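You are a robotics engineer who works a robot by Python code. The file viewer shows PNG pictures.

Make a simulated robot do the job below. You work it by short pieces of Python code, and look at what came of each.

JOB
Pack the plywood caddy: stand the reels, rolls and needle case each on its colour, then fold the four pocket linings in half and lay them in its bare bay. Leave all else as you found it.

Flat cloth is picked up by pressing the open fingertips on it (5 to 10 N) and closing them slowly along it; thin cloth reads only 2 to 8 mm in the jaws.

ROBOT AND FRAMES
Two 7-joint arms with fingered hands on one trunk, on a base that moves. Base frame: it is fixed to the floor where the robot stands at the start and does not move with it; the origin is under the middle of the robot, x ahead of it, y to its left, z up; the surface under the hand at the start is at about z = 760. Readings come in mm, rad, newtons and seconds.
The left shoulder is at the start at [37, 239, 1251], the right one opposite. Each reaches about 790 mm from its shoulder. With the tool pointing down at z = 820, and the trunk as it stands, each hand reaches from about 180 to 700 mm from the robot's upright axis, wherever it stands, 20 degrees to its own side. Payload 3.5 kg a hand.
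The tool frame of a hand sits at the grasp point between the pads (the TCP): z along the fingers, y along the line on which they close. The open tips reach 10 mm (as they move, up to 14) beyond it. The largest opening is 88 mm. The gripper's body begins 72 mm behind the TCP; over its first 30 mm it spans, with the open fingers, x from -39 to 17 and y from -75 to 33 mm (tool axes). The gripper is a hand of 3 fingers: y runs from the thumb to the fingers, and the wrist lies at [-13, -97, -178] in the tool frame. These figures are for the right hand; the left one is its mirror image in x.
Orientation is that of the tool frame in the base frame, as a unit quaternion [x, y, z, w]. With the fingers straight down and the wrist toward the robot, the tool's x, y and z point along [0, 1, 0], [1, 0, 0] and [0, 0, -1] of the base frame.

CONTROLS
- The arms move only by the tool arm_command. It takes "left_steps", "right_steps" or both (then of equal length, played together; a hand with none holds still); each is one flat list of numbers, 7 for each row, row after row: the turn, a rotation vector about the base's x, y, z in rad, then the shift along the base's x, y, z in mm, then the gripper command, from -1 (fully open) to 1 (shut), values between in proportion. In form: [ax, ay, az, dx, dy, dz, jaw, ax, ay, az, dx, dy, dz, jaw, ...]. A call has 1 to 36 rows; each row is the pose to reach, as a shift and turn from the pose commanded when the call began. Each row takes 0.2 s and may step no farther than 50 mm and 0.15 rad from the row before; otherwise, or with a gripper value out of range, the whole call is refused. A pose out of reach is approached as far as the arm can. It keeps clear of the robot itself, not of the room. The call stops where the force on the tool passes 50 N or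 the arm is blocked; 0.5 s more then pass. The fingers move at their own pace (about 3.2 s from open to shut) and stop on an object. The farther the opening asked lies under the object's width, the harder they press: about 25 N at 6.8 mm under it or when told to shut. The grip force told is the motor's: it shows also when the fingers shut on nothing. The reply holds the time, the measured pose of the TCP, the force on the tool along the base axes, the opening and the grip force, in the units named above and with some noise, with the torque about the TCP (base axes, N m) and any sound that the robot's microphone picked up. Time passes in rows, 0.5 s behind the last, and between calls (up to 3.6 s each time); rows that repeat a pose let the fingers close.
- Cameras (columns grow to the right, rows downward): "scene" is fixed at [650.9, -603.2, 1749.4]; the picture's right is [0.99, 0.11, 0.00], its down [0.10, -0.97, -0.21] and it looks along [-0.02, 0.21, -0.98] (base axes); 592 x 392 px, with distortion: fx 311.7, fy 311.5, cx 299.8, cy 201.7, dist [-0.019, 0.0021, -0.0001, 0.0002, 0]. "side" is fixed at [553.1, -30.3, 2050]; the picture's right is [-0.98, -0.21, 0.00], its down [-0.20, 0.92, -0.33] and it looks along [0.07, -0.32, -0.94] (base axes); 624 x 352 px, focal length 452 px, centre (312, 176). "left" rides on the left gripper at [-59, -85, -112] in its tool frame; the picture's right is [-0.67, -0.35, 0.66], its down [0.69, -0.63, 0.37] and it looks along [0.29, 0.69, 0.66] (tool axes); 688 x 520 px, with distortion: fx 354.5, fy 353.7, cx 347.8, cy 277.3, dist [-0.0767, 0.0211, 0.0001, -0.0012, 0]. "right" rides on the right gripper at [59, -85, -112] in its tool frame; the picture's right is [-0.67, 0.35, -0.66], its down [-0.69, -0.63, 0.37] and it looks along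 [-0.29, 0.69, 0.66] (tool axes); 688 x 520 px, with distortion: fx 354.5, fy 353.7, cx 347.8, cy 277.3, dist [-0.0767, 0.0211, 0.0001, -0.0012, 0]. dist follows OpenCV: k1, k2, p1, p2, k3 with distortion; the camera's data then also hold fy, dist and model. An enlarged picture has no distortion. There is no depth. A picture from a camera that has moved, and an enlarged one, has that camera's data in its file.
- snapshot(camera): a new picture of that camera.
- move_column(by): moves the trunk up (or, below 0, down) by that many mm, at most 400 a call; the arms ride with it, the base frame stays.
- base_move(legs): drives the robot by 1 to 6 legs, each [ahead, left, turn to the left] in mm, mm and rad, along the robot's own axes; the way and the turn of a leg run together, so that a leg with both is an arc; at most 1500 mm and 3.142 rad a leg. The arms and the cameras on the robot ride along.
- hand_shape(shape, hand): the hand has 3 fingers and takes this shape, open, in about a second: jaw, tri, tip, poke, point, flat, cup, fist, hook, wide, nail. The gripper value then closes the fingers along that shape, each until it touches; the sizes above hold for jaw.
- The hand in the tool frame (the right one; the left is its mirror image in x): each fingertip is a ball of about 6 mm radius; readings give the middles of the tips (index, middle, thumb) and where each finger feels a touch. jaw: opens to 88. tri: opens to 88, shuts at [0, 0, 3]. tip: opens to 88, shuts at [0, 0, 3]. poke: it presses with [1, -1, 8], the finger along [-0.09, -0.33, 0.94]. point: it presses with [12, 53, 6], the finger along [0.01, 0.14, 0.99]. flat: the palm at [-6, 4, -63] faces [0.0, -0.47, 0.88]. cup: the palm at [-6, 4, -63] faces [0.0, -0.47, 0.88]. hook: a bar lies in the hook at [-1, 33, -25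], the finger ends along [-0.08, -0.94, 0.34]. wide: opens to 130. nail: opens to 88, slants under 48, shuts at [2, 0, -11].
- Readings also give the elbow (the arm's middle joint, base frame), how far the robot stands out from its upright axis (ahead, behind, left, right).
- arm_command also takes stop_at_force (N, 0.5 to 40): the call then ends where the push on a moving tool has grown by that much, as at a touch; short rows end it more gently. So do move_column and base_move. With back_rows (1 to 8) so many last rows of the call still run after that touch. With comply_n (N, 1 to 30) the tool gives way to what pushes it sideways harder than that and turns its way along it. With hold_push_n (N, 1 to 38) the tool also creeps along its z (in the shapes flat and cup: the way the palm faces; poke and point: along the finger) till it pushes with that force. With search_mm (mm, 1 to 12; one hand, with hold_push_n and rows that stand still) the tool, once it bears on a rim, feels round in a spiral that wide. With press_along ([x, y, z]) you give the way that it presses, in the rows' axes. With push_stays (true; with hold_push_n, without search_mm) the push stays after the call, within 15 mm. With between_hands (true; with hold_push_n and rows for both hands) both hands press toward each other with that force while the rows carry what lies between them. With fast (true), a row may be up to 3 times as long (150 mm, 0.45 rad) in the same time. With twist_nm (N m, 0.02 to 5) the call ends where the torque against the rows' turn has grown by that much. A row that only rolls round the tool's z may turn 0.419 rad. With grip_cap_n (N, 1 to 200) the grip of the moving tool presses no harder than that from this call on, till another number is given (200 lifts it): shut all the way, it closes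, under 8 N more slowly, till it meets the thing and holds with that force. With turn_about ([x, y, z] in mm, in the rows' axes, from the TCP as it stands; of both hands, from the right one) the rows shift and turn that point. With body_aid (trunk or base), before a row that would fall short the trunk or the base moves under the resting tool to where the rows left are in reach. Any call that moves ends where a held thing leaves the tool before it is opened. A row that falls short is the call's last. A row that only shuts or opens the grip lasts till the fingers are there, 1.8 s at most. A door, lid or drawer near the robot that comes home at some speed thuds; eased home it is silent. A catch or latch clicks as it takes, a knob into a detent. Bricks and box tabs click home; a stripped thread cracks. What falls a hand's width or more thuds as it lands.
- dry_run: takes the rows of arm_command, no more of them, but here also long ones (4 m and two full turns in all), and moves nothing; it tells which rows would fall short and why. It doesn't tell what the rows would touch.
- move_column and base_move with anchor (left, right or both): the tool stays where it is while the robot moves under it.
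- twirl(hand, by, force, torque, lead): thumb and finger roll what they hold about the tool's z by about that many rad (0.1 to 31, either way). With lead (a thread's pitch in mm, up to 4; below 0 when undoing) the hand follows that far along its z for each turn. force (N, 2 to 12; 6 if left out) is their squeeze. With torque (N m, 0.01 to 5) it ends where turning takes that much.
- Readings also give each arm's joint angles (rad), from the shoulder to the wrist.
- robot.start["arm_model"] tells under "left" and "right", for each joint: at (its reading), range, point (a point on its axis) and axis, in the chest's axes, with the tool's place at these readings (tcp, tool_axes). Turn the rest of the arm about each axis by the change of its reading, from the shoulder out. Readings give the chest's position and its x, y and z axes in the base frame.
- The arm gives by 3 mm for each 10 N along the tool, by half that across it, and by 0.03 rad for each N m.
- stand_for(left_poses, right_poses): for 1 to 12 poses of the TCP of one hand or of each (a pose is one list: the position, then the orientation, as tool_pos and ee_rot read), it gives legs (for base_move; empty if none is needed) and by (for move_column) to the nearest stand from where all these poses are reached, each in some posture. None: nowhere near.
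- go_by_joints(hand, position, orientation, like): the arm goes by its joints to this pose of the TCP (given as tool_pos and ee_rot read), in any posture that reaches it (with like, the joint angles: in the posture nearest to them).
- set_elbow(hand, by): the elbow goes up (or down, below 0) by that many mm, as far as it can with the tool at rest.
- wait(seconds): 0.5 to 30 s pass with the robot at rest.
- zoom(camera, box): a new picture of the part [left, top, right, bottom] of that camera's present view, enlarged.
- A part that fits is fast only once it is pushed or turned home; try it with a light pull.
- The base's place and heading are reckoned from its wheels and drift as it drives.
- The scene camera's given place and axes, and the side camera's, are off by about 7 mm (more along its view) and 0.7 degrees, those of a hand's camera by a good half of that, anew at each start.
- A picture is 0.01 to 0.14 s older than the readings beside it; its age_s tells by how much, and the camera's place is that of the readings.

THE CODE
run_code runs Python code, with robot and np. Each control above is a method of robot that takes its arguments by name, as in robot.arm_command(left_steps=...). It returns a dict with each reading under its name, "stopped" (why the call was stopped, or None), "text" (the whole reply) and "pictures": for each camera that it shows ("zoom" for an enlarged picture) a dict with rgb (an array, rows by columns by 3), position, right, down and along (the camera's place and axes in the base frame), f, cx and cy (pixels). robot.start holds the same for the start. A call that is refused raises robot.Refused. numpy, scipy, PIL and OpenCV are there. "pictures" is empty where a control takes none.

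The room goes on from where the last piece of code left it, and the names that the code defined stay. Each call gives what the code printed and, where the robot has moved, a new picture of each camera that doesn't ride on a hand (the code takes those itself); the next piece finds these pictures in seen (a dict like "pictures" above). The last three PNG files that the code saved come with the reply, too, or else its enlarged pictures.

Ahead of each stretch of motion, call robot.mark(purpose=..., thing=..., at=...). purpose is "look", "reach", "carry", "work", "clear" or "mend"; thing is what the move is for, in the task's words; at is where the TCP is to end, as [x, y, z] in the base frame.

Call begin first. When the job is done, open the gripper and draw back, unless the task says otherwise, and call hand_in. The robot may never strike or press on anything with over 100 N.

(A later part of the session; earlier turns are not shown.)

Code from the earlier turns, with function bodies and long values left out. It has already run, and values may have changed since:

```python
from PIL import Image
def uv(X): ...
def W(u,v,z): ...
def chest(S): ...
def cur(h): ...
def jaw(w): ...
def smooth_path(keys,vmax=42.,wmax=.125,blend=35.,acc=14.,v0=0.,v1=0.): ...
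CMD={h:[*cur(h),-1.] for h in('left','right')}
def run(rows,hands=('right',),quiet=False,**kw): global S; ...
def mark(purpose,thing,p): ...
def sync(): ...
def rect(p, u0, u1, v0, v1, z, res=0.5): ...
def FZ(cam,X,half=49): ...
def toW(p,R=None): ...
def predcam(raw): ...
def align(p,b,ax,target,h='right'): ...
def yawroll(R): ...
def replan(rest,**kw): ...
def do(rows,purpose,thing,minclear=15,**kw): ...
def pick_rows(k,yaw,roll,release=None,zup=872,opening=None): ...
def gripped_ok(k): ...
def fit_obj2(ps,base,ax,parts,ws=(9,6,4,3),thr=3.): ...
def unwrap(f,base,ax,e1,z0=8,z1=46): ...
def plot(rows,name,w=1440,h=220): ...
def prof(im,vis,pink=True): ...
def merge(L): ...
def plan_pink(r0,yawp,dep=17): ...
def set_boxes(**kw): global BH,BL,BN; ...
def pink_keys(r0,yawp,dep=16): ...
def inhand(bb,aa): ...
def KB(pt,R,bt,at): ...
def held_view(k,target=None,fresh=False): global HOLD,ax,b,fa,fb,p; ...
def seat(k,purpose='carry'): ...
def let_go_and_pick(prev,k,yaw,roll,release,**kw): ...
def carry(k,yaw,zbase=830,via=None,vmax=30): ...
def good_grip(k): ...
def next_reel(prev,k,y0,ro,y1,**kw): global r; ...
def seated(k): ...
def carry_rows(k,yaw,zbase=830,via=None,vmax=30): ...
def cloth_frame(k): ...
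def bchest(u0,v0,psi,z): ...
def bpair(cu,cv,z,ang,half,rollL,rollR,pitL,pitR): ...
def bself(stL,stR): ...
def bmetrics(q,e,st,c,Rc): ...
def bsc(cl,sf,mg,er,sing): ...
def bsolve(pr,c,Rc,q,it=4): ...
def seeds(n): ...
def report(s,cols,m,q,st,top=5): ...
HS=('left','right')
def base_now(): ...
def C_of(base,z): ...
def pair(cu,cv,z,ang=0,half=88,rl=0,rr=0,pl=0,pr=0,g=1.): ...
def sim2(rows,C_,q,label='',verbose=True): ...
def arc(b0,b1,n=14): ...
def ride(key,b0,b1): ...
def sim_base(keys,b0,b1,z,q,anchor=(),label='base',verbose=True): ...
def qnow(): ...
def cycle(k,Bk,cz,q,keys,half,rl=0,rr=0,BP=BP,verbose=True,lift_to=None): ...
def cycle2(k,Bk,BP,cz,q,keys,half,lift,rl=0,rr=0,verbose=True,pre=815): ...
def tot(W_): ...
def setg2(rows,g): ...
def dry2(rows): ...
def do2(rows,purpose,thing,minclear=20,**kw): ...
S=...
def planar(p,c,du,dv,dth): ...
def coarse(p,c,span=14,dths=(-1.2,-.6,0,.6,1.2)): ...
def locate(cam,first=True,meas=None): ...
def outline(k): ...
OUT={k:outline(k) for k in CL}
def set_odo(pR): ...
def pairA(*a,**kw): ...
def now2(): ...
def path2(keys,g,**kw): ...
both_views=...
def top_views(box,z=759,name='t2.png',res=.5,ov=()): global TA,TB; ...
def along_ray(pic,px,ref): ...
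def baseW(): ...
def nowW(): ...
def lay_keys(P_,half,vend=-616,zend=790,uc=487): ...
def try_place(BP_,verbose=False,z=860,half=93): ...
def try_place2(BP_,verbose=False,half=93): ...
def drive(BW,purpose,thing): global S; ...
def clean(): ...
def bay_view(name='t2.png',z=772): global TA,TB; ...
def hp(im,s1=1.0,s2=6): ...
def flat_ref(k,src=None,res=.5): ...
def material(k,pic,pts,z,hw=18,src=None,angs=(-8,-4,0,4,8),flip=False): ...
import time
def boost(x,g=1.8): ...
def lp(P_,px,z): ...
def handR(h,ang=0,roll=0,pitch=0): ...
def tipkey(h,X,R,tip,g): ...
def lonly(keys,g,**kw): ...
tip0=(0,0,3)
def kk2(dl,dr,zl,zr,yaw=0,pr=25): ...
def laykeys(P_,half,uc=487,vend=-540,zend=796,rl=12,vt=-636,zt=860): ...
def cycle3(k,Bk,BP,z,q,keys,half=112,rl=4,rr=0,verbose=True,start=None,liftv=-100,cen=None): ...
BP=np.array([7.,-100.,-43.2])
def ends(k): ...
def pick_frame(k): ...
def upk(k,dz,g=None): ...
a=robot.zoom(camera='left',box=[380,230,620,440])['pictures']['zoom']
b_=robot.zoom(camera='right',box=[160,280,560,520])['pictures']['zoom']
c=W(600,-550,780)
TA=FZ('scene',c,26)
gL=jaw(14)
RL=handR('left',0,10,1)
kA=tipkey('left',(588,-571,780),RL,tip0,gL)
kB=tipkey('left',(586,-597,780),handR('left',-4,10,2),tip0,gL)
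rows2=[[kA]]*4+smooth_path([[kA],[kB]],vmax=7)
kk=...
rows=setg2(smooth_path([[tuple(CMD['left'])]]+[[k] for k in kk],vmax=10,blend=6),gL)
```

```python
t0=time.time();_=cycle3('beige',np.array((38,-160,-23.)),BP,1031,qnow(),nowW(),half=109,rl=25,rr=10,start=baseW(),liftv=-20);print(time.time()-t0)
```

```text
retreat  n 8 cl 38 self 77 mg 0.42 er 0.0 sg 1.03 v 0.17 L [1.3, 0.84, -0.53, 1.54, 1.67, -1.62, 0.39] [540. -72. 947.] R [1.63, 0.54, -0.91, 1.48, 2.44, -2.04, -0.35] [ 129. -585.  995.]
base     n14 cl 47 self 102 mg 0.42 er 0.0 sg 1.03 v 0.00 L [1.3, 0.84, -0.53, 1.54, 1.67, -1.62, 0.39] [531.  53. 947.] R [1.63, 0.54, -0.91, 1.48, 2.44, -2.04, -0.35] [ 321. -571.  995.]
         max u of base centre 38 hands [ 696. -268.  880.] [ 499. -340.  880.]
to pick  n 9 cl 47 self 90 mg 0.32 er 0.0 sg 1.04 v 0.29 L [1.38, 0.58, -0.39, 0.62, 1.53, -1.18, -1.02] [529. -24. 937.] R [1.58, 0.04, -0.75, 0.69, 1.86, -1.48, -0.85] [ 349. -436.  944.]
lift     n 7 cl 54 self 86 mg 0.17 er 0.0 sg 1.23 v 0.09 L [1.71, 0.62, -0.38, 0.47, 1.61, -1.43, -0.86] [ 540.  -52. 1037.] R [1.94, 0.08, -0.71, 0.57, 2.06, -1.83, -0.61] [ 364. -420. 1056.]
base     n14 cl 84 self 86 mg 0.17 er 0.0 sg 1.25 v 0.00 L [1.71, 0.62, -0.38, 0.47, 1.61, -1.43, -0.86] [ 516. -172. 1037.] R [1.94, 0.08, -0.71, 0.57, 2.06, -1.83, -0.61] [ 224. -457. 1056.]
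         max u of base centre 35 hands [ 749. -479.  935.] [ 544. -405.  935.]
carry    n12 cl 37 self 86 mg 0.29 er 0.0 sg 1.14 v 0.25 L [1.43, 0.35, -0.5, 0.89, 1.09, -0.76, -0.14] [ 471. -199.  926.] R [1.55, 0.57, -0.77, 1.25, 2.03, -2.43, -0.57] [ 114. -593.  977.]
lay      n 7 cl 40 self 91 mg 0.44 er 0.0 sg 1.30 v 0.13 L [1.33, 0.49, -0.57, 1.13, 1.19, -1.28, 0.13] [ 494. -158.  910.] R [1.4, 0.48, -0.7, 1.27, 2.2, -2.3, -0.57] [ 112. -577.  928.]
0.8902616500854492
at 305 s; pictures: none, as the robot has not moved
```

```python
def cycle4(k,Bk,z,q,keys,half=109,rl=20,rr=10,verbose=False,start=None,lift=(-80,-20),full=True):
    cu,cv,an=pick_frame(k);W_=[];B0=np.array(BP if start is None else start,float);Cp=C_of(BP,z);Ck=C_of(Bk,z)
    keys,q,w=sim_base(keys,B0,Bk,z,q,verbose=verbose);W_.append(w)
    rows=smooth_path([keys,pair(cu-12,cv-8,812,an,half,rl,rr),pair(cu,cv,790,an,half,rl,rr),pair(cu,cv,768,an,half,rl,rr)]);q,w=sim2(rows,Ck,q,'to pick',verbose);W_.append(w)
    rows=smooth_path([rows[-1],pair(cu-4,cv-3,800,an,half,rl,rr,0,0),pair(cu+lift[0]*.4,cv+lift[1]*.4,862,an,half,rl*.8,rr*.7,0,2),pair(cu+lift[0],cv+lift[1],935,an,half,rl*.6,rr*.3,2,8)]);q,w=sim2(rows,Ck,q,'lift',verbose);W_.append(w);keys=rows[-1]
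    keys,q,w=sim_base(keys,Bk,BP,z,q,verbose=verbose);W_.append(w)
    if full:
        lk=laykeys(pair,half)
        rows=smooth_path([keys,pair(487,-500,935,0,half,8,0,8,22),pair(487,-600,925,1,half,12,0,22,40),lk[0]]);q,w=sim2(rows,Cp,q,'carry',verbose);W_.append(w)
        rows=smooth_path(lk);q,w=sim2(rows,Cp,q,'lay',verbose);W_.append(w)
    W_=np.array(W_);return rows[-1],q,[W_[:,0].min(),W_[:,1].min(),W_[:,2].min(),W_[:,3].max(),W_[:,4].min(),W_[:,5].max()]
rowsR=smooth_path([nowW(),pair(490,-545,860,0,105,8,0,0,18),pair(500,-440,880,0,108,10,2,0,10)]);qR,w=sim2(rowsR,C_of(baseW(),1031),qnow(),'retreat');kR=rowsR[-1]
res=[]
for bu in(15,36):
  for bv in(-150,-100,-50):
    for ps in(-28,-20,-12):
      for rl,rr in((15,10),(22,16)):
        _,_,m=cycle4('beige',np.array((bu,bv,ps),float),1031,qR,kR,rl=rl,rr=rr,start=baseW(),full=False);res.append(((bu,bv,ps,rl,rr),np.round(m,2).tolist()))
for x in sorted(res,key=lambda x:-(x[1][2] if x[1][3]<1 and x[1][0]>25 else -1))[:16]: print(x)
```

```text
retreat  n 7 cl 37 self 87 mg 0.43 er 0.0 sg 1.05 v 0.18 L [1.32, 0.82, -0.55, 1.48, 1.58, -1.58, 0.31] [540. -81. 951.] R [1.63, 0.51, -0.88, 1.39, 2.43, -2.03, -0.44] [ 133. -581.  992.]
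((36, -150, -28, 22, 16), [40.79, 96.96, 0.3, 0.0, 0.99, 0.23])
((36, -100, -28, 22, 16), [40.79, 96.91, 0.11, 0.0, 1.05, 0.29])
((15, -150, -28, 15, 10), [42.67, 98.16, -0.25, 39.19, 1.05, 0.38])
((15, -150, -28, 22, 16), [-40.0, -57.55, -0.25, 1848.58, 0.99, 1.29])
((15, -150, -20, 15, 10), [-40.0, 60.19, -0.25, 1830.78, 1.05, 1.31])
((15, -150, -20, 22, 16), [40.79, 73.26, -0.25, 50.44, 1.05, 0.65])
((15, -150, -12, 15, 10), [34.22, 41.33, -0.14, 119.1, 1.05, 0.34])
((15, -150, -12, 22, 16), [21.16, 57.34, -0.25, 95.44, 1.05, 0.59])
((15, -100, -28, 15, 10), [45.06, 91.69, -0.25, 53.97, 1.05, 0.67])
((15, -100, -28, 22, 16), [40.29, 87.76, -0.25, 29.81, 1.05, 0.42])
((15, -100, -20, 15, 10), [46.52, 62.53, -0.25, 94.41, 1.05, 0.45])
((15, -100, -20, 22, 16), [40.79, 63.24, -0.14, 79.18, 1.05, 0.35])
((15, -100, -12, 15, 10), [20.84, 31.45, -0.13, 144.29, 1.05, 0.7])
((15, -100, -12, 22, 16), [16.79, 46.95, -0.25, 124.34, 1.05, 0.38])
((15, -50, -28, 15, 10), [47.32, 80.65, -0.25, 81.04, 1.05, 0.4])
((15, -50, -28, 22, 16), [46.99, 69.25, -0.25, 59.12, 1.05, 0.73])
at 305 s; pictures: none, as the robot has not moved
```

```python
def static(k,B,z,rl,rr,half=109):
    cu,cv,an=pick_frame(k);c,Rc=C_of(B,z);o=pair(cu,cv,768,an,half,rl,rr);out=[]
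    return c,Rc,o
def search(k,us,vs,pss,rolls,z=1031,lift=(-80,-20),n=10):
    res=[]
    for bu in us:
      for bv in vs:
        for ps in pss:
          for rl,rr in rolls:
            _,_,m=cycle4(k,np.array((bu,bv,ps),float),z,qR,kR,rl=rl,rr=rr,start=baseW(),full=False,lift=lift);res.append(((bu,bv,ps,rl,rr),np.round(m,2).tolist()))
    for x in sorted(res,key=lambda x:-(min(x[1][2],x[1][0]/100) if x[1][3]<1 else -1))[:n]: print(x)
search('beige',(36,),(-190,-150,-110),(-36,-30,-24),((20,8),(26,10),(26,16)))
print()
search('blue',(36,),(30,70,110),(-36,-30,-24),((20,8),(26,10),(26,16)),lift=(-110,-90))
```

```text
((36, -190, -24, 26, 16), [33.97, 92.78, 0.38, 0.0, 1.0, 0.25])
((36, -150, -24, 26, 16), [40.79, 92.72, 0.32, 0.0, 1.05, 0.29])
((36, -150, -24, 26, 10), [46.52, 88.73, 0.31, 0.0, 1.05, 0.29])
((36, -110, -30, 26, 16), [40.79, 93.79, 0.2, 0.0, 1.01, 0.25])
((36, -190, -24, 26, 10), [33.97, 88.76, 0.18, 0.0, 1.0, 0.25])
((36, -150, -30, 26, 16), [40.79, 93.69, 0.11, 0.0, 0.91, 0.22])
((36, -110, -24, 26, 10), [46.52, 88.75, 0.04, 0.0, 1.05, 0.33])
((36, -110, -24, 26, 16), [40.67, 92.72, 0.04, 0.0, 1.05, 0.33])
((36, -190, -24, 20, 8), [33.97, 94.16, -0.03, 0.0, 1.03, 0.25])
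((36, -190, -36, 20, 8), [-40.0, 71.82, -0.25, 1277.96, 0.66, 1.5])

((36, 30, -24, 20, 8), [-7.02, 93.53, 0.09, 0.0, 1.05, 0.26])
((36, 30, -24, 26, 10), [-7.15, 88.43, 0.23, 0.0, 1.05, 0.26])
((36, 30, -24, 26, 16), [-7.15, 92.15, 0.37, 0.0, 1.05, 0.26])
((36, 70, -24, 26, 10), [-8.99, 88.41, 0.25, 0.0, 1.05, 0.31])
((36, 70, -24, 26, 16), [-8.99, 92.02, 0.25, 0.0, 1.05, 0.31])
((36, 70, -30, 26, 16), [-9.34, 93.27, 0.18, 0.0, 1.03, 0.23])
((36, 110, -30, 26, 16), [-10.94, 93.28, 0.27, 0.0, 1.05, 0.25])
((36, 30, -36, 20, 8), [-9.3, 95.31, -0.18, 79.72, 0.78, 0.48])
((36, 30, -36, 26, 10), [-9.01, 89.79, -0.25, 83.47, 0.76, 0.35])
((36, 30, -36, 26, 16), [-9.01, 93.96, -0.19, 64.63, 0.76, 0.42])
at 305 s; pictures: none, as the robot has not moved
```

```python
sync();OPEN=jaw(54)
n0=now2();up=[upk(n0[0],35),upk(n0[1],4)]
rows=path2([up,pairA(490,-525,866,0,106,8,0,0,16),pairA(500,-440,880,0,108,10,2,0,10)],OPEN,vmax=40,blend=22)
for i in range(2): rows[i]=[(k[0],k[1],g_) for k,g_ in zip(rows[i],(jaw(14),jaw(24)))]
r=do2(rows,'clear','red pocket lining')
bay_view('t2.png',z=775)
BK=np.array((36,-165,-24.));_,_,m=cycle4('beige',BK,1031,qnow(),nowW(),rl=26,rr=14,start=baseW(),verbose=True)
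```

```text
clear    n 7 cl 36 self 88 mg 0.42 er 0.0 sg 1.05 v 0.14 L [1.33, 0.82, -0.56, 1.49, 1.57, -1.59, 0.32] [546. -91. 952.] R [1.62, 0.52, -0.88, 1.41, 2.43, -2.03, -0.43] [ 124. -582.  993.]
t=306.3 stopped=None
 left tcp(uvz) [ 601.6 -452.1  881.1] cmd [ 601.9 -452.6  880.9] F(uvz) [-0.9  0.3  0.3] gap 54.9 grip 0.0 elbow [542.6 -87.6 954. ] q [1.323, 0.833, -0.552, 1.506, 1.578, -1.585, 0.33] tips [[-4.4, 33.2, 2.4], [8.9, 32.2, 3.9], [-0.2, -34.2, 2.4]]
 right tcp(uvz) [ 386.7 -446.4  881.6] cmd [ 385.9 -447.   880.9] F(uvz) [-0.3 -0.4 -0.8] gap 52.8 grip 0.0 elbow [ 122.6 -579.1  992. ] q [1.627, 0.511, -0.862, 1.405, 2.435, -2.053, -0.415] tips [[4.5, 33.0, 3.0], [-9.5, 32.6, 3.3], [0.1, -32.8, 3.0]]
  >> left joints allow a turn about the tool's z of: [1.222, -1.745]
  >> right joints allow a turn about the tool's z of: [3.142, -0.524]
base     n14 cl 50 self 98 mg 0.44 er 0.0 sg 1.05 v 0.02 L [1.33, 0.82, -0.56, 1.48, 1.58, -1.58, 0.31] [535.  31. 951.] R [1.62, 0.5, -0.86, 1.39, 2.43, -2.05, -0.43] [ 315. -574.  989.]
         max u of base centre 36 hands [ 717. -287.  880.] [ 513. -357.  880.]
to pick  n 8 cl 43 self 92 mg 0.38 er 0.0 sg 1.05 v 0.28 L [1.34, 0.63, -0.41, 0.68, 1.55, -1.16, -1.0] [529. -20. 932.] R [1.55, 0.01, -0.72, 0.74, 1.76, -1.44, -0.88] [ 340. -441.  935.]
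lift     n 7 cl 49 self 92 mg 0.42 er 0.0 sg 1.06 v 0.17 L [1.45, 0.81, -0.43, 1.14, 1.82, -1.66, -0.3] [543.  14. 985.] R [1.77, 0.26, -0.77, 1.19, 2.19, -1.93, -0.14] [ 349. -497. 1017.]
base     n14 cl 118 self 95 mg 0.66 er 0.0 sg 1.06 v 0.00 L [1.45, 0.81, -0.43, 1.14, 1.82, -1.66, -0.3] [545. -98. 985.] R [1.77, 0.26, -0.77, 1.19, 2.19, -1.93, -0.14] [ 193. -516. 1017.]
         max u of base centre 33 hands [ 675. -433.  935.] [ 468. -363.  935.]
carry    n11 cl 37 self 90 mg 0.33 er 0.0 sg 1.06 v 0.18 L [1.44, 0.37, -0.55, 0.9, 1.11, -0.74, -0.12] [ 474. -198.  930.] R [1.55, 0.58, -0.79, 1.25, 2.03, -2.41, -0.58] [ 113. -594.  980.]
lay      n 7 cl 40 self 91 mg 0.46 er 0.0 sg 1.30 v 0.13 L [1.35, 0.51, -0.62, 1.13, 1.22, -1.25, 0.14] [ 498. -156.  916.] R [1.41, 0.49, -0.72, 1.27, 2.2, -2.28, -0.57] [ 112. -579.  930.]
at 306 s; pictures: scene, side, t2.png
```

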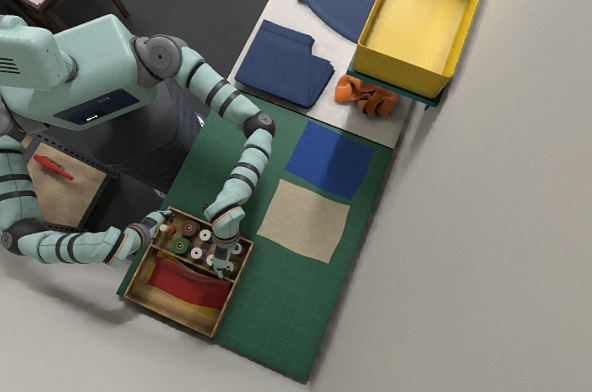

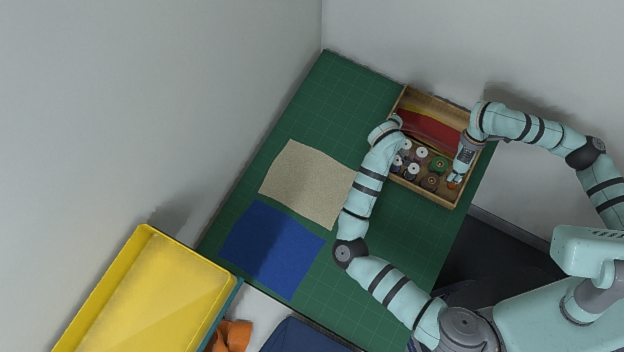

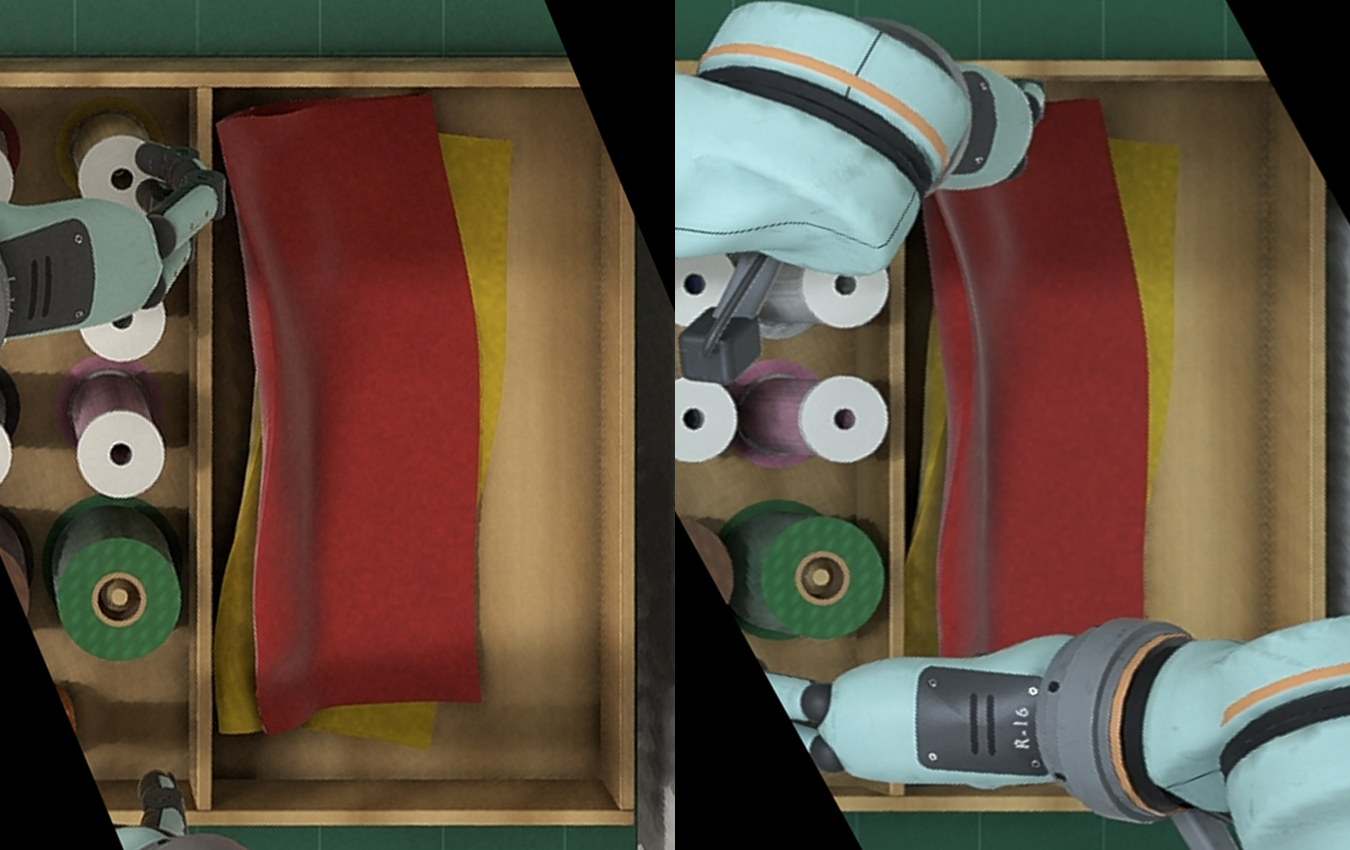

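```python
drive(BK,'reach','beige pocket lining')
pR=locate('right');pR=locate('right');pL=locate('left')
top_views((590,900,-370,-110),759,'t2.png',.4,ov=[OUT['beige'][::8]])
```

```text
None [] [  41.  -160.3  -25.5]
 n 846 med 0.09 sd [0.15, 0.1, 0.1]
  right offset [ 3.9 10.  -1.1] rot [-0.06, -0.09, 1.3]
 n 842 med 0.09 sd [0.15, 0.1, 0.1]
  right offset [ 3.9 10.  -1.1] rot [-0.06, -0.09, 1.3]
 n 737 med 0.1 sd [0.19, 0.15, 0.1]
  left offset [-1.  14.3  0.2] rot [0.0, -0.69, 1.46]
at 308 s; pictures: scene, side, t2.png
```

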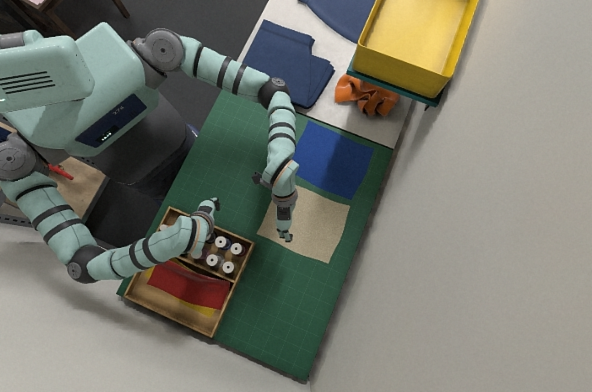

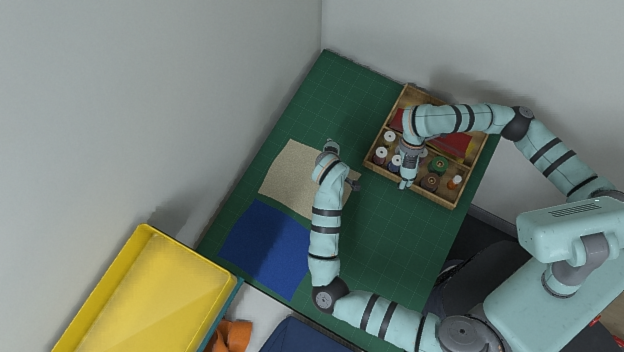

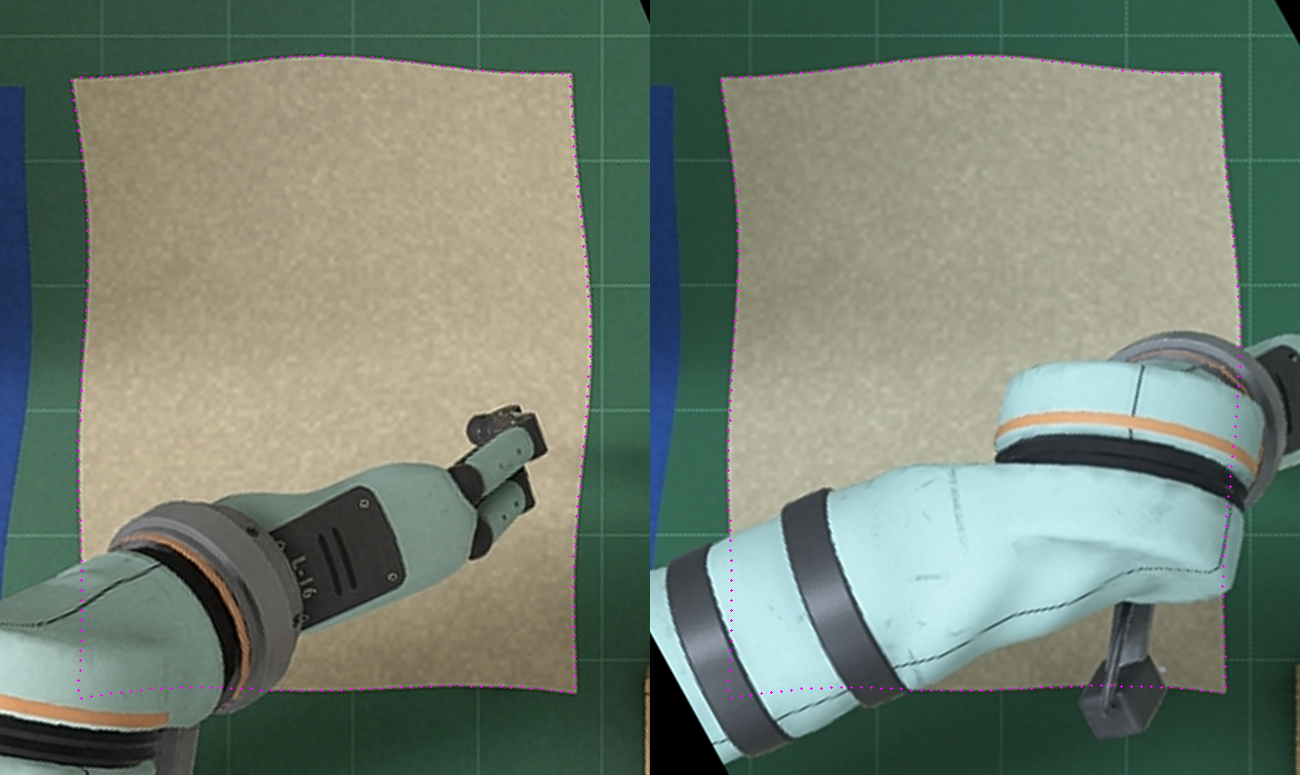

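```python
set_odo(pR);print(baseW())
cu,cv,an=pick_frame('beige');HALF=109;RLk,RRk=26,14
rows=path2([pairA(cu-60,cv-30,862,an+5,HALF,20,9,1,3),pairA(cu-6,cv-3,806,an,HALF,RLk,RRk,2,-1),pairA(cu,cv,788,an,HALF,RLk,RRk,2,-1),pairA(cu,cv,773.5,an,HALF,RLk,RRk,2,-1)],OPEN,vmax=36,blend=22,acc=8)
r=do2(rows,'reach','beige pocket lining')
both_views('t1.png');top_views((590,900,-370,-110),759,'t2.png',.4)
for h in HS:
    pw,Rw=toW(*cur(h));print(h,[uv(pw+Rw@np.array(t)).round(1).tolist() for t in S[h+'_fingertips']])
print(cu,cv,an)
```

```text
[  40.  -161.7  -24.1]
reach    n10 cl 37 self 94 mg 0.44 er 0.0 sg 1.05 v 0.23 L [1.31, 0.64, -0.39, 0.74, 1.56, -1.16, -0.98] [536. -21. 928.] R [1.54, 0.04, -0.73, 0.79, 1.79, -1.44, -0.85] [ 335. -454.  933.]
t=310.8 stopped=None
 left tcp(uvz) [ 856.1 -259.1  773.5] cmd [ 855.  -258.6  774.6] F(uvz) [-1.  -0.3 -0.1] gap 54.9 grip 0.2 elbow [533.1 -20.6 929. ] q [1.311, 0.649, -0.386, 0.747, 1.566, -1.171, -0.97] tips [[-4.4, 33.2, 2.4], [8.9, 32.2, 3.9], [-0.2, -34.2, 2.4]]
 right tcp(uvz) [ 638.  -254.9  774.7] cmd [ 637.  -254.7  774.6] F(uvz) [0.7 1.1 1. ] gap 52.8 grip 0.1 elbow [ 332.8 -454.9  937. ] q [1.548, 0.045, -0.747, 0.799, 1.798, -1.436, -0.845] tips [[4.5, 33.0, 3.0], [-9.5, 32.6, 3.3], [0.1, -32.8, 3.0]]
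  >> left joints allow a turn about the tool's z of: [0.175, -1.396]
  >> right joints allow a turn about the tool's z of: [2.094, -0.175]
left [[854.5, -274.0, 769.5], [867.1, -272.7, 773.9], [857.9, -206.5, 769.0]]
right [[635.3, -208.7, 770.1], [648.9, -209.0, 773.2], [639.9, -274.5, 770.3]]
747.1316429595777 -240.81831261541 0.3818890577100252
at 311 s; pictures: scene, side, t1.png, t2.png
```

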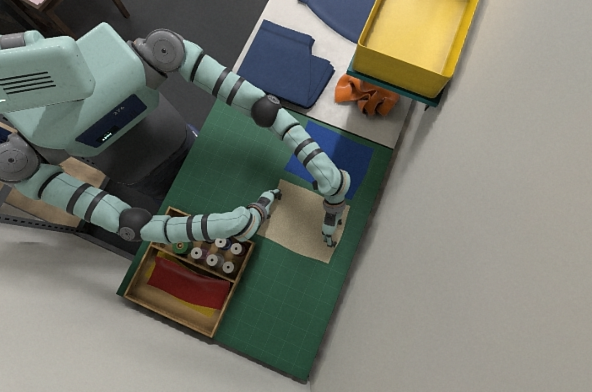

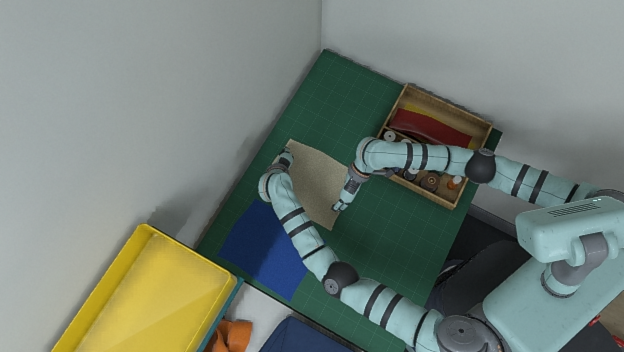

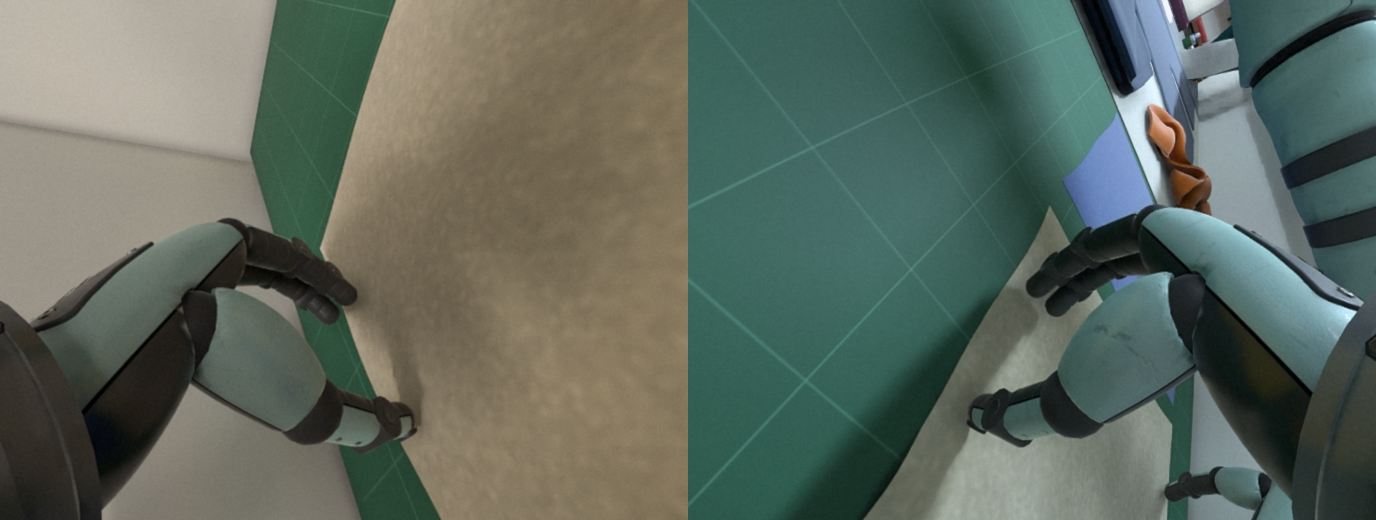

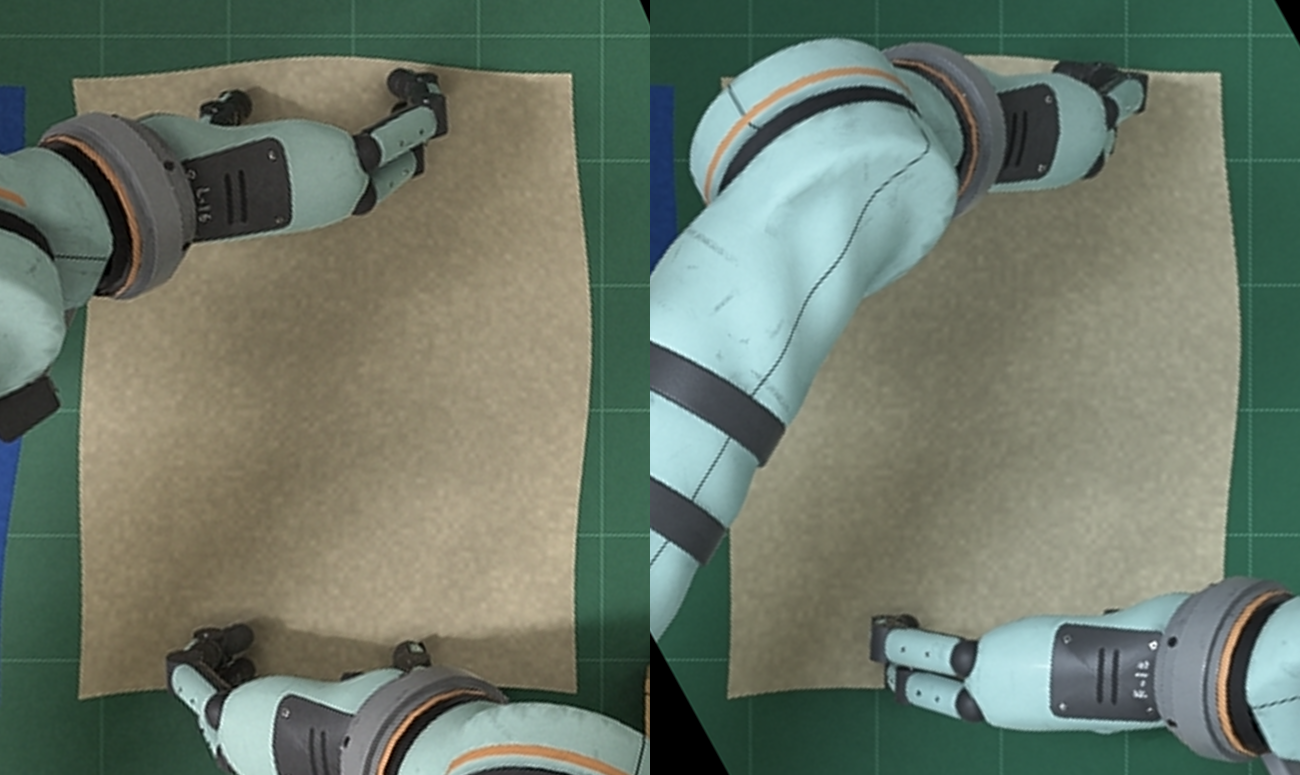

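```python
k0=now2();mark('reach','beige pocket lining',k0[1][0])
r=run(setg2([k0]*4,OPEN)+[setg2([k0],jaw(w_))[0] for w_ in(46,38,29)],HS,hold_push_n=9,press_along=[0,0,-1])
both_views('t1.png');top_views((590,900,-370,-110),759,'t2.png',.4)
```

```text
t=312.9 stopped=stopped in row 5 (right hand): the held thing left the tool; the commanded pose is now the measured one
 left tcp(uvz) [ 856.5 -260.2  768.5] cmd [ 856.5 -260.2  768.5] F(uvz) [-1.  -0.6  0.2] gap 25.5 grip 24.7 elbow [532. -24. 928.] q [1.314, 0.639, -0.382, 0.721, 1.564, -1.161, -0.993] tips [[-4.1, 8.6, -0.1], [8.6, 17.7, 0.6], [-1.6, 0.4, -4.5]]
 right tcp(uvz) [ 638.  -254.2  769.9] cmd [ 638.  -254.2  769.9] F(uvz) [-0.6  0.2  7.3] gap 45.8 grip 0.1 elbow [ 332.3 -453.   935. ] q [1.545, 0.037, -0.742, 0.782, 1.796, -1.428, -0.864] tips [[4.9, 34.9, 3.7], [-9.7, 29.4, 4.2], [0.2, -27.9, 2.3]]
  >> left_mean force: [-0.71, 0.5, 6.43]
  >> right_mean force: [0.55, 0.61, 5.33]
  >> right_touch: [[7.8, 38.5, 10.5], -, [2.9, -32.9, 8.3]]
  >> left joints allow a turn about the tool's z of: [0.175, -1.396]
  >> right joints allow a turn about the tool's z of: [2.094, -0.175]
  >> stopped in row 5 (right hand): the held thing left the tool; the commanded pose is now the measured one
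at 314 s; pictures: scene, side, t1.png, t2.png
```

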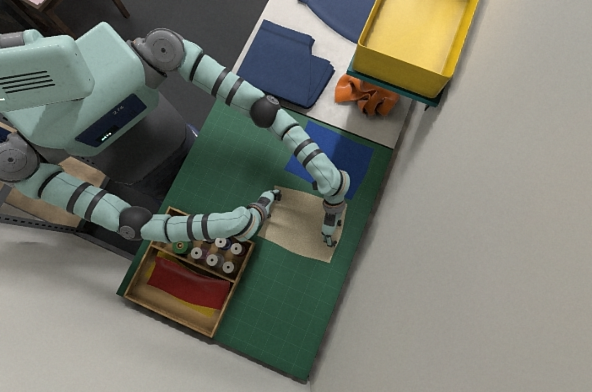

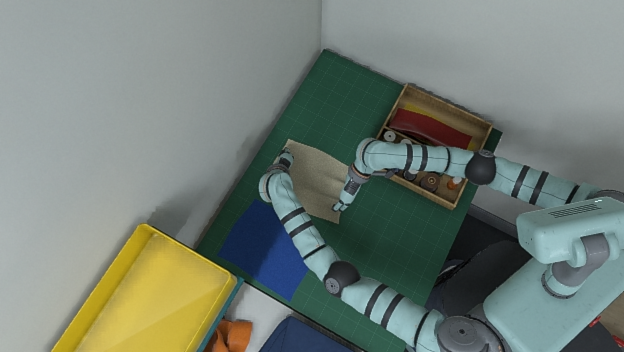

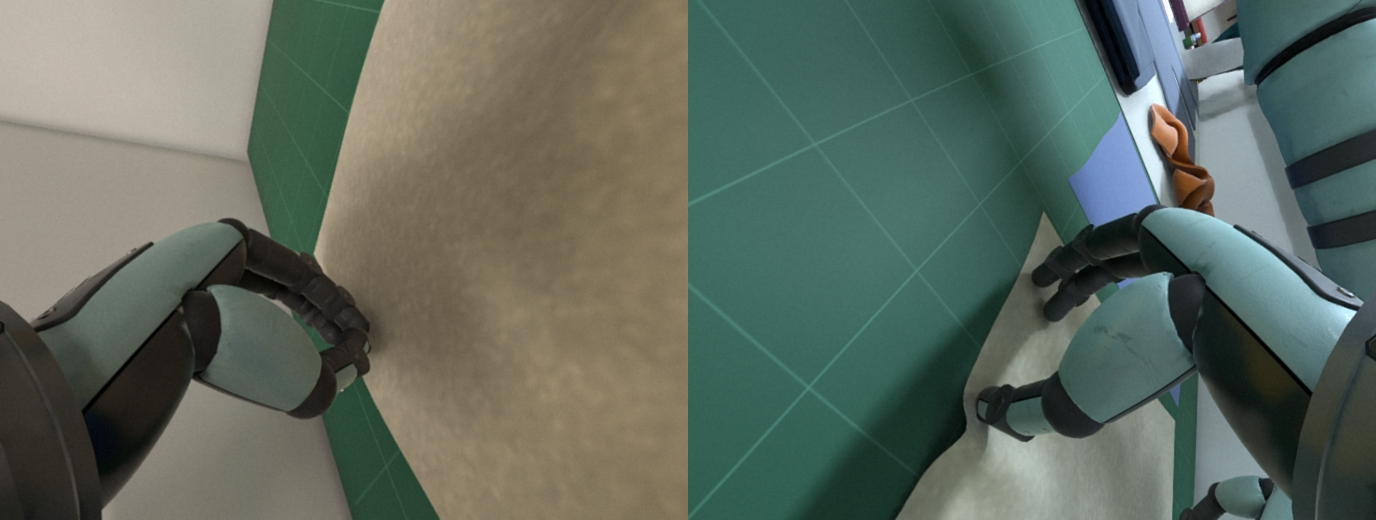

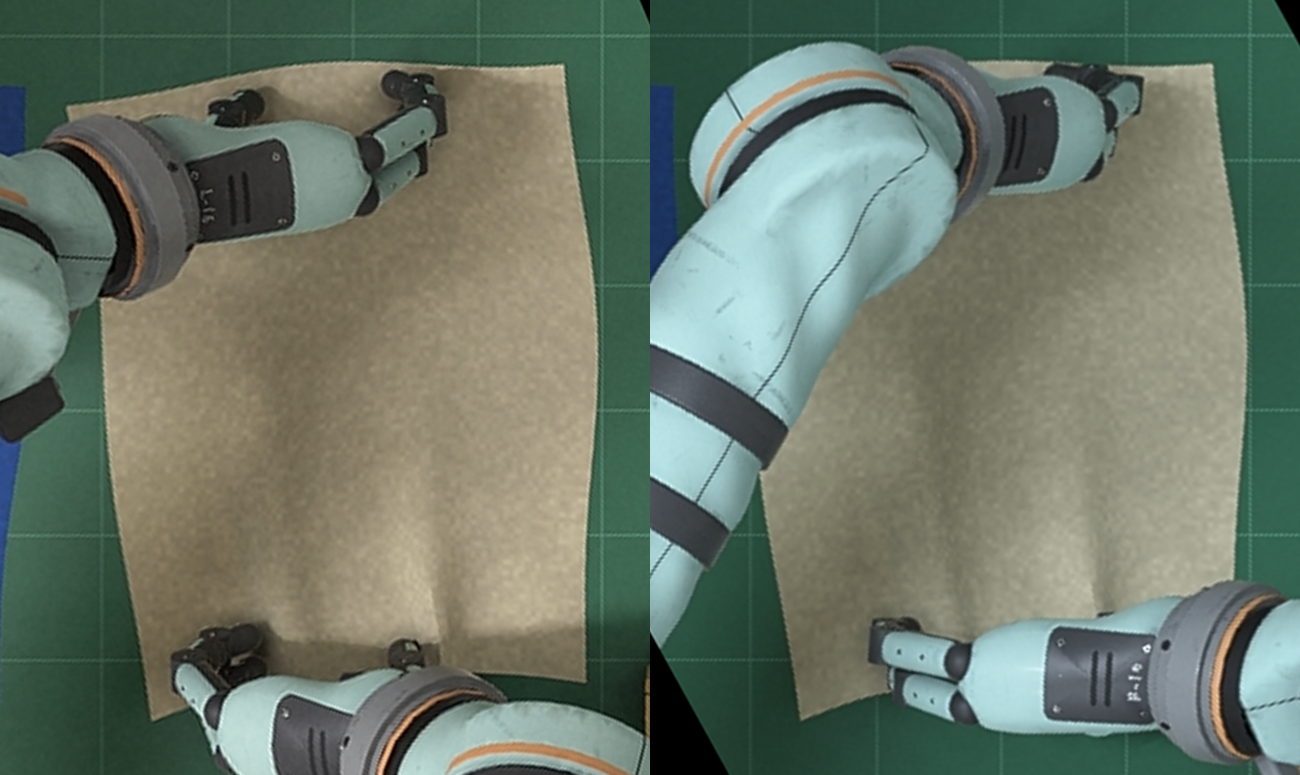

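```python
r=robot.snapshot(camera='left');print([ (k,r[k]) for k in r if 'gap' in k or 'tips' in k or 'force' in k or 'touch' in k])
both_views('t1.png');top_views((590,900,-370,-110),759,'t2.png',.4)
a=robot.zoom(camera='right',box=[180,180,560,520])['pictures']['zoom'];Image.fromarray(boost(a['rgb'],1.0)).resize((1200,900),Image.LANCZOS).save('t3.png')
```

```text
[]
at 314 s; pictures: t1.png, t2.png, t3.png
```

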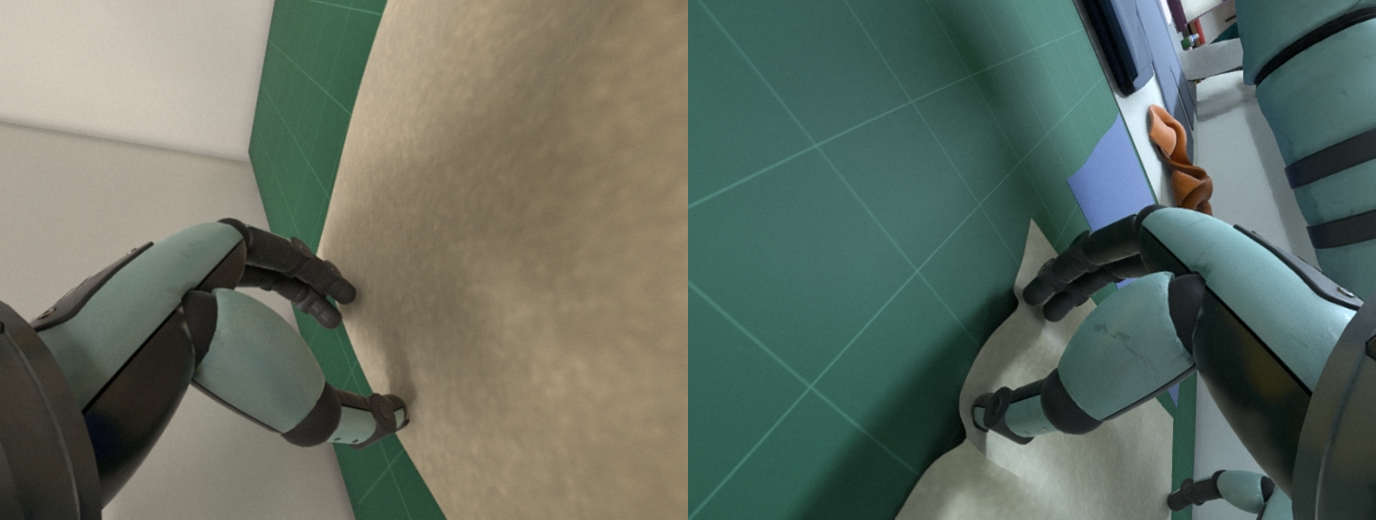

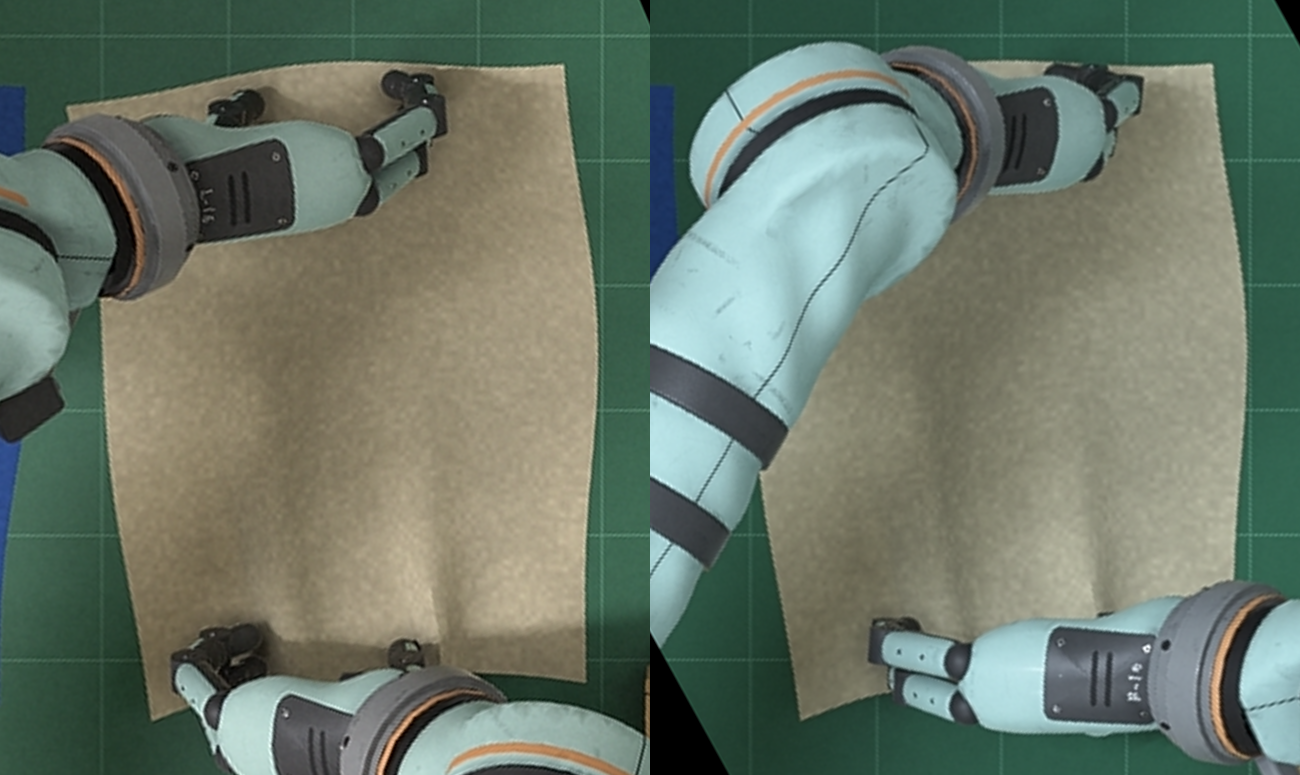

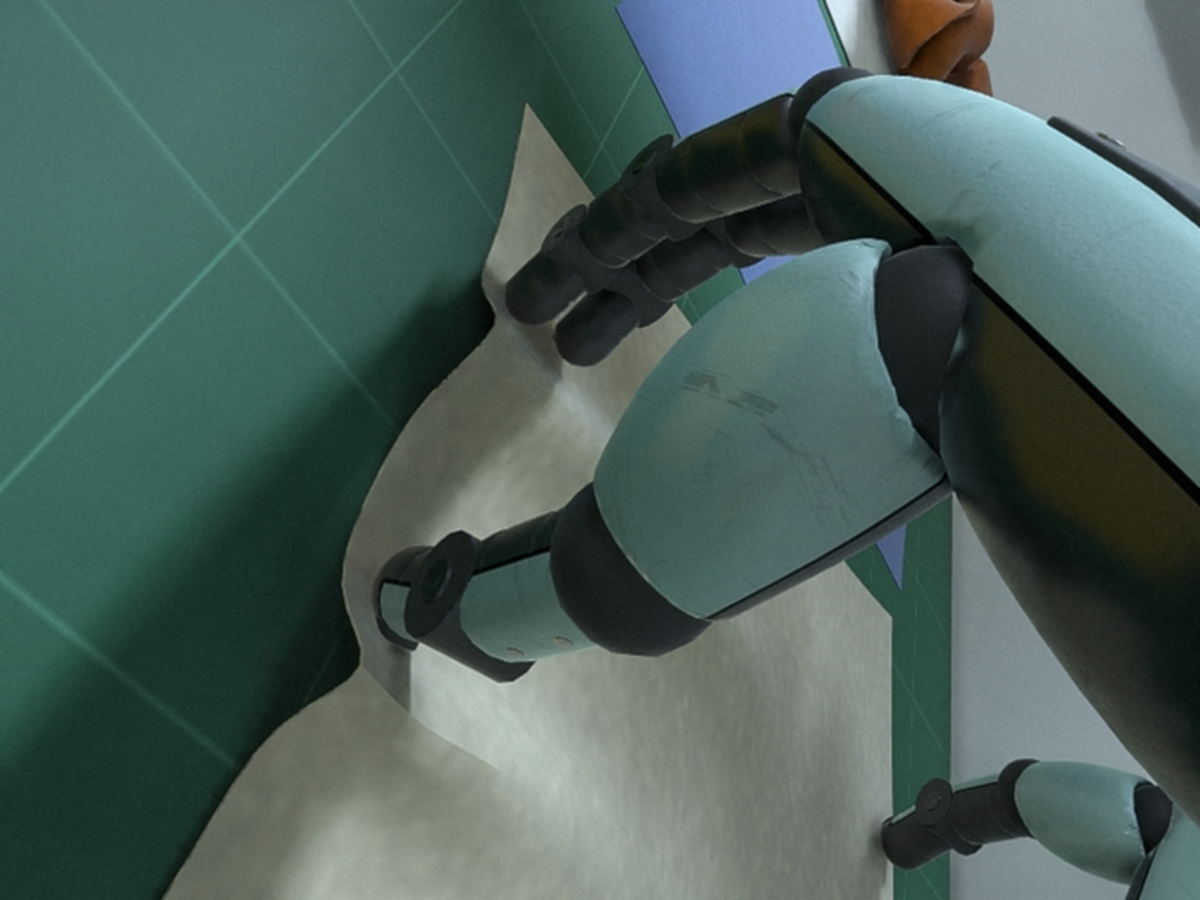

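```python
sync();OPEN=jaw(50)
rows=setg2([[upk(k,10) for k in now2()]],jaw(46))+setg2([[upk(k,24) for k in now2()],[upk(k,28) for k in now2()]],OPEN)
r=do2(rows,'mend','beige pocket lining')
both_views('t1.png');top_views((590,900,-370,-110),759,'t2.png',.4)
```

```text
mend     n 3 cl 41 self 94 mg 0.43 er 0.0 sg 1.21 v 0.04 L [1.34, 0.66, -0.39, 0.76, 1.57, -1.21, -0.93] [540. -20. 936.] R [1.57, 0.06, -0.73, 0.82, 1.83, -1.47, -0.8] [ 339. -458.  944.]
t=314.9 stopped=None
 left tcp(uvz) [ 856.8 -260.   796.6] cmd [ 856.5 -260.2  796.5] F(uvz) [-1.6 -1.6  0.1] gap 50.4 grip 0.1 elbow [535.7 -18.7 938. ] q [1.333, 0.67, -0.382, 0.782, 1.571, -1.22, -0.915] tips [[-5.3, 30.6, 2.6], [8.5, 30.5, 3.1], [-0.4, -30.7, 3.2]]
 right tcp(uvz) [ 638.4 -255.1  795. ] cmd [ 638.  -254.2  797.9] F(uvz) [-0.5 -1.3 -0.2] gap 50.0 grip 0.2 elbow [ 334.9 -458.4  945. ] q [1.573, 0.059, -0.731, 0.826, 1.817, -1.473, -0.799] tips [[5.0, 30.6, 2.5], [-8.9, 30.5, 3.5], [-0.8, -31.9, 2.8]]
  >> left joints allow a turn about the tool's z of: [0.175, -1.571]
  >> right joints allow a turn about the tool's z of: [2.269, -0.175]
at 315 s; pictures: scene, side, t1.png, t2.png
```

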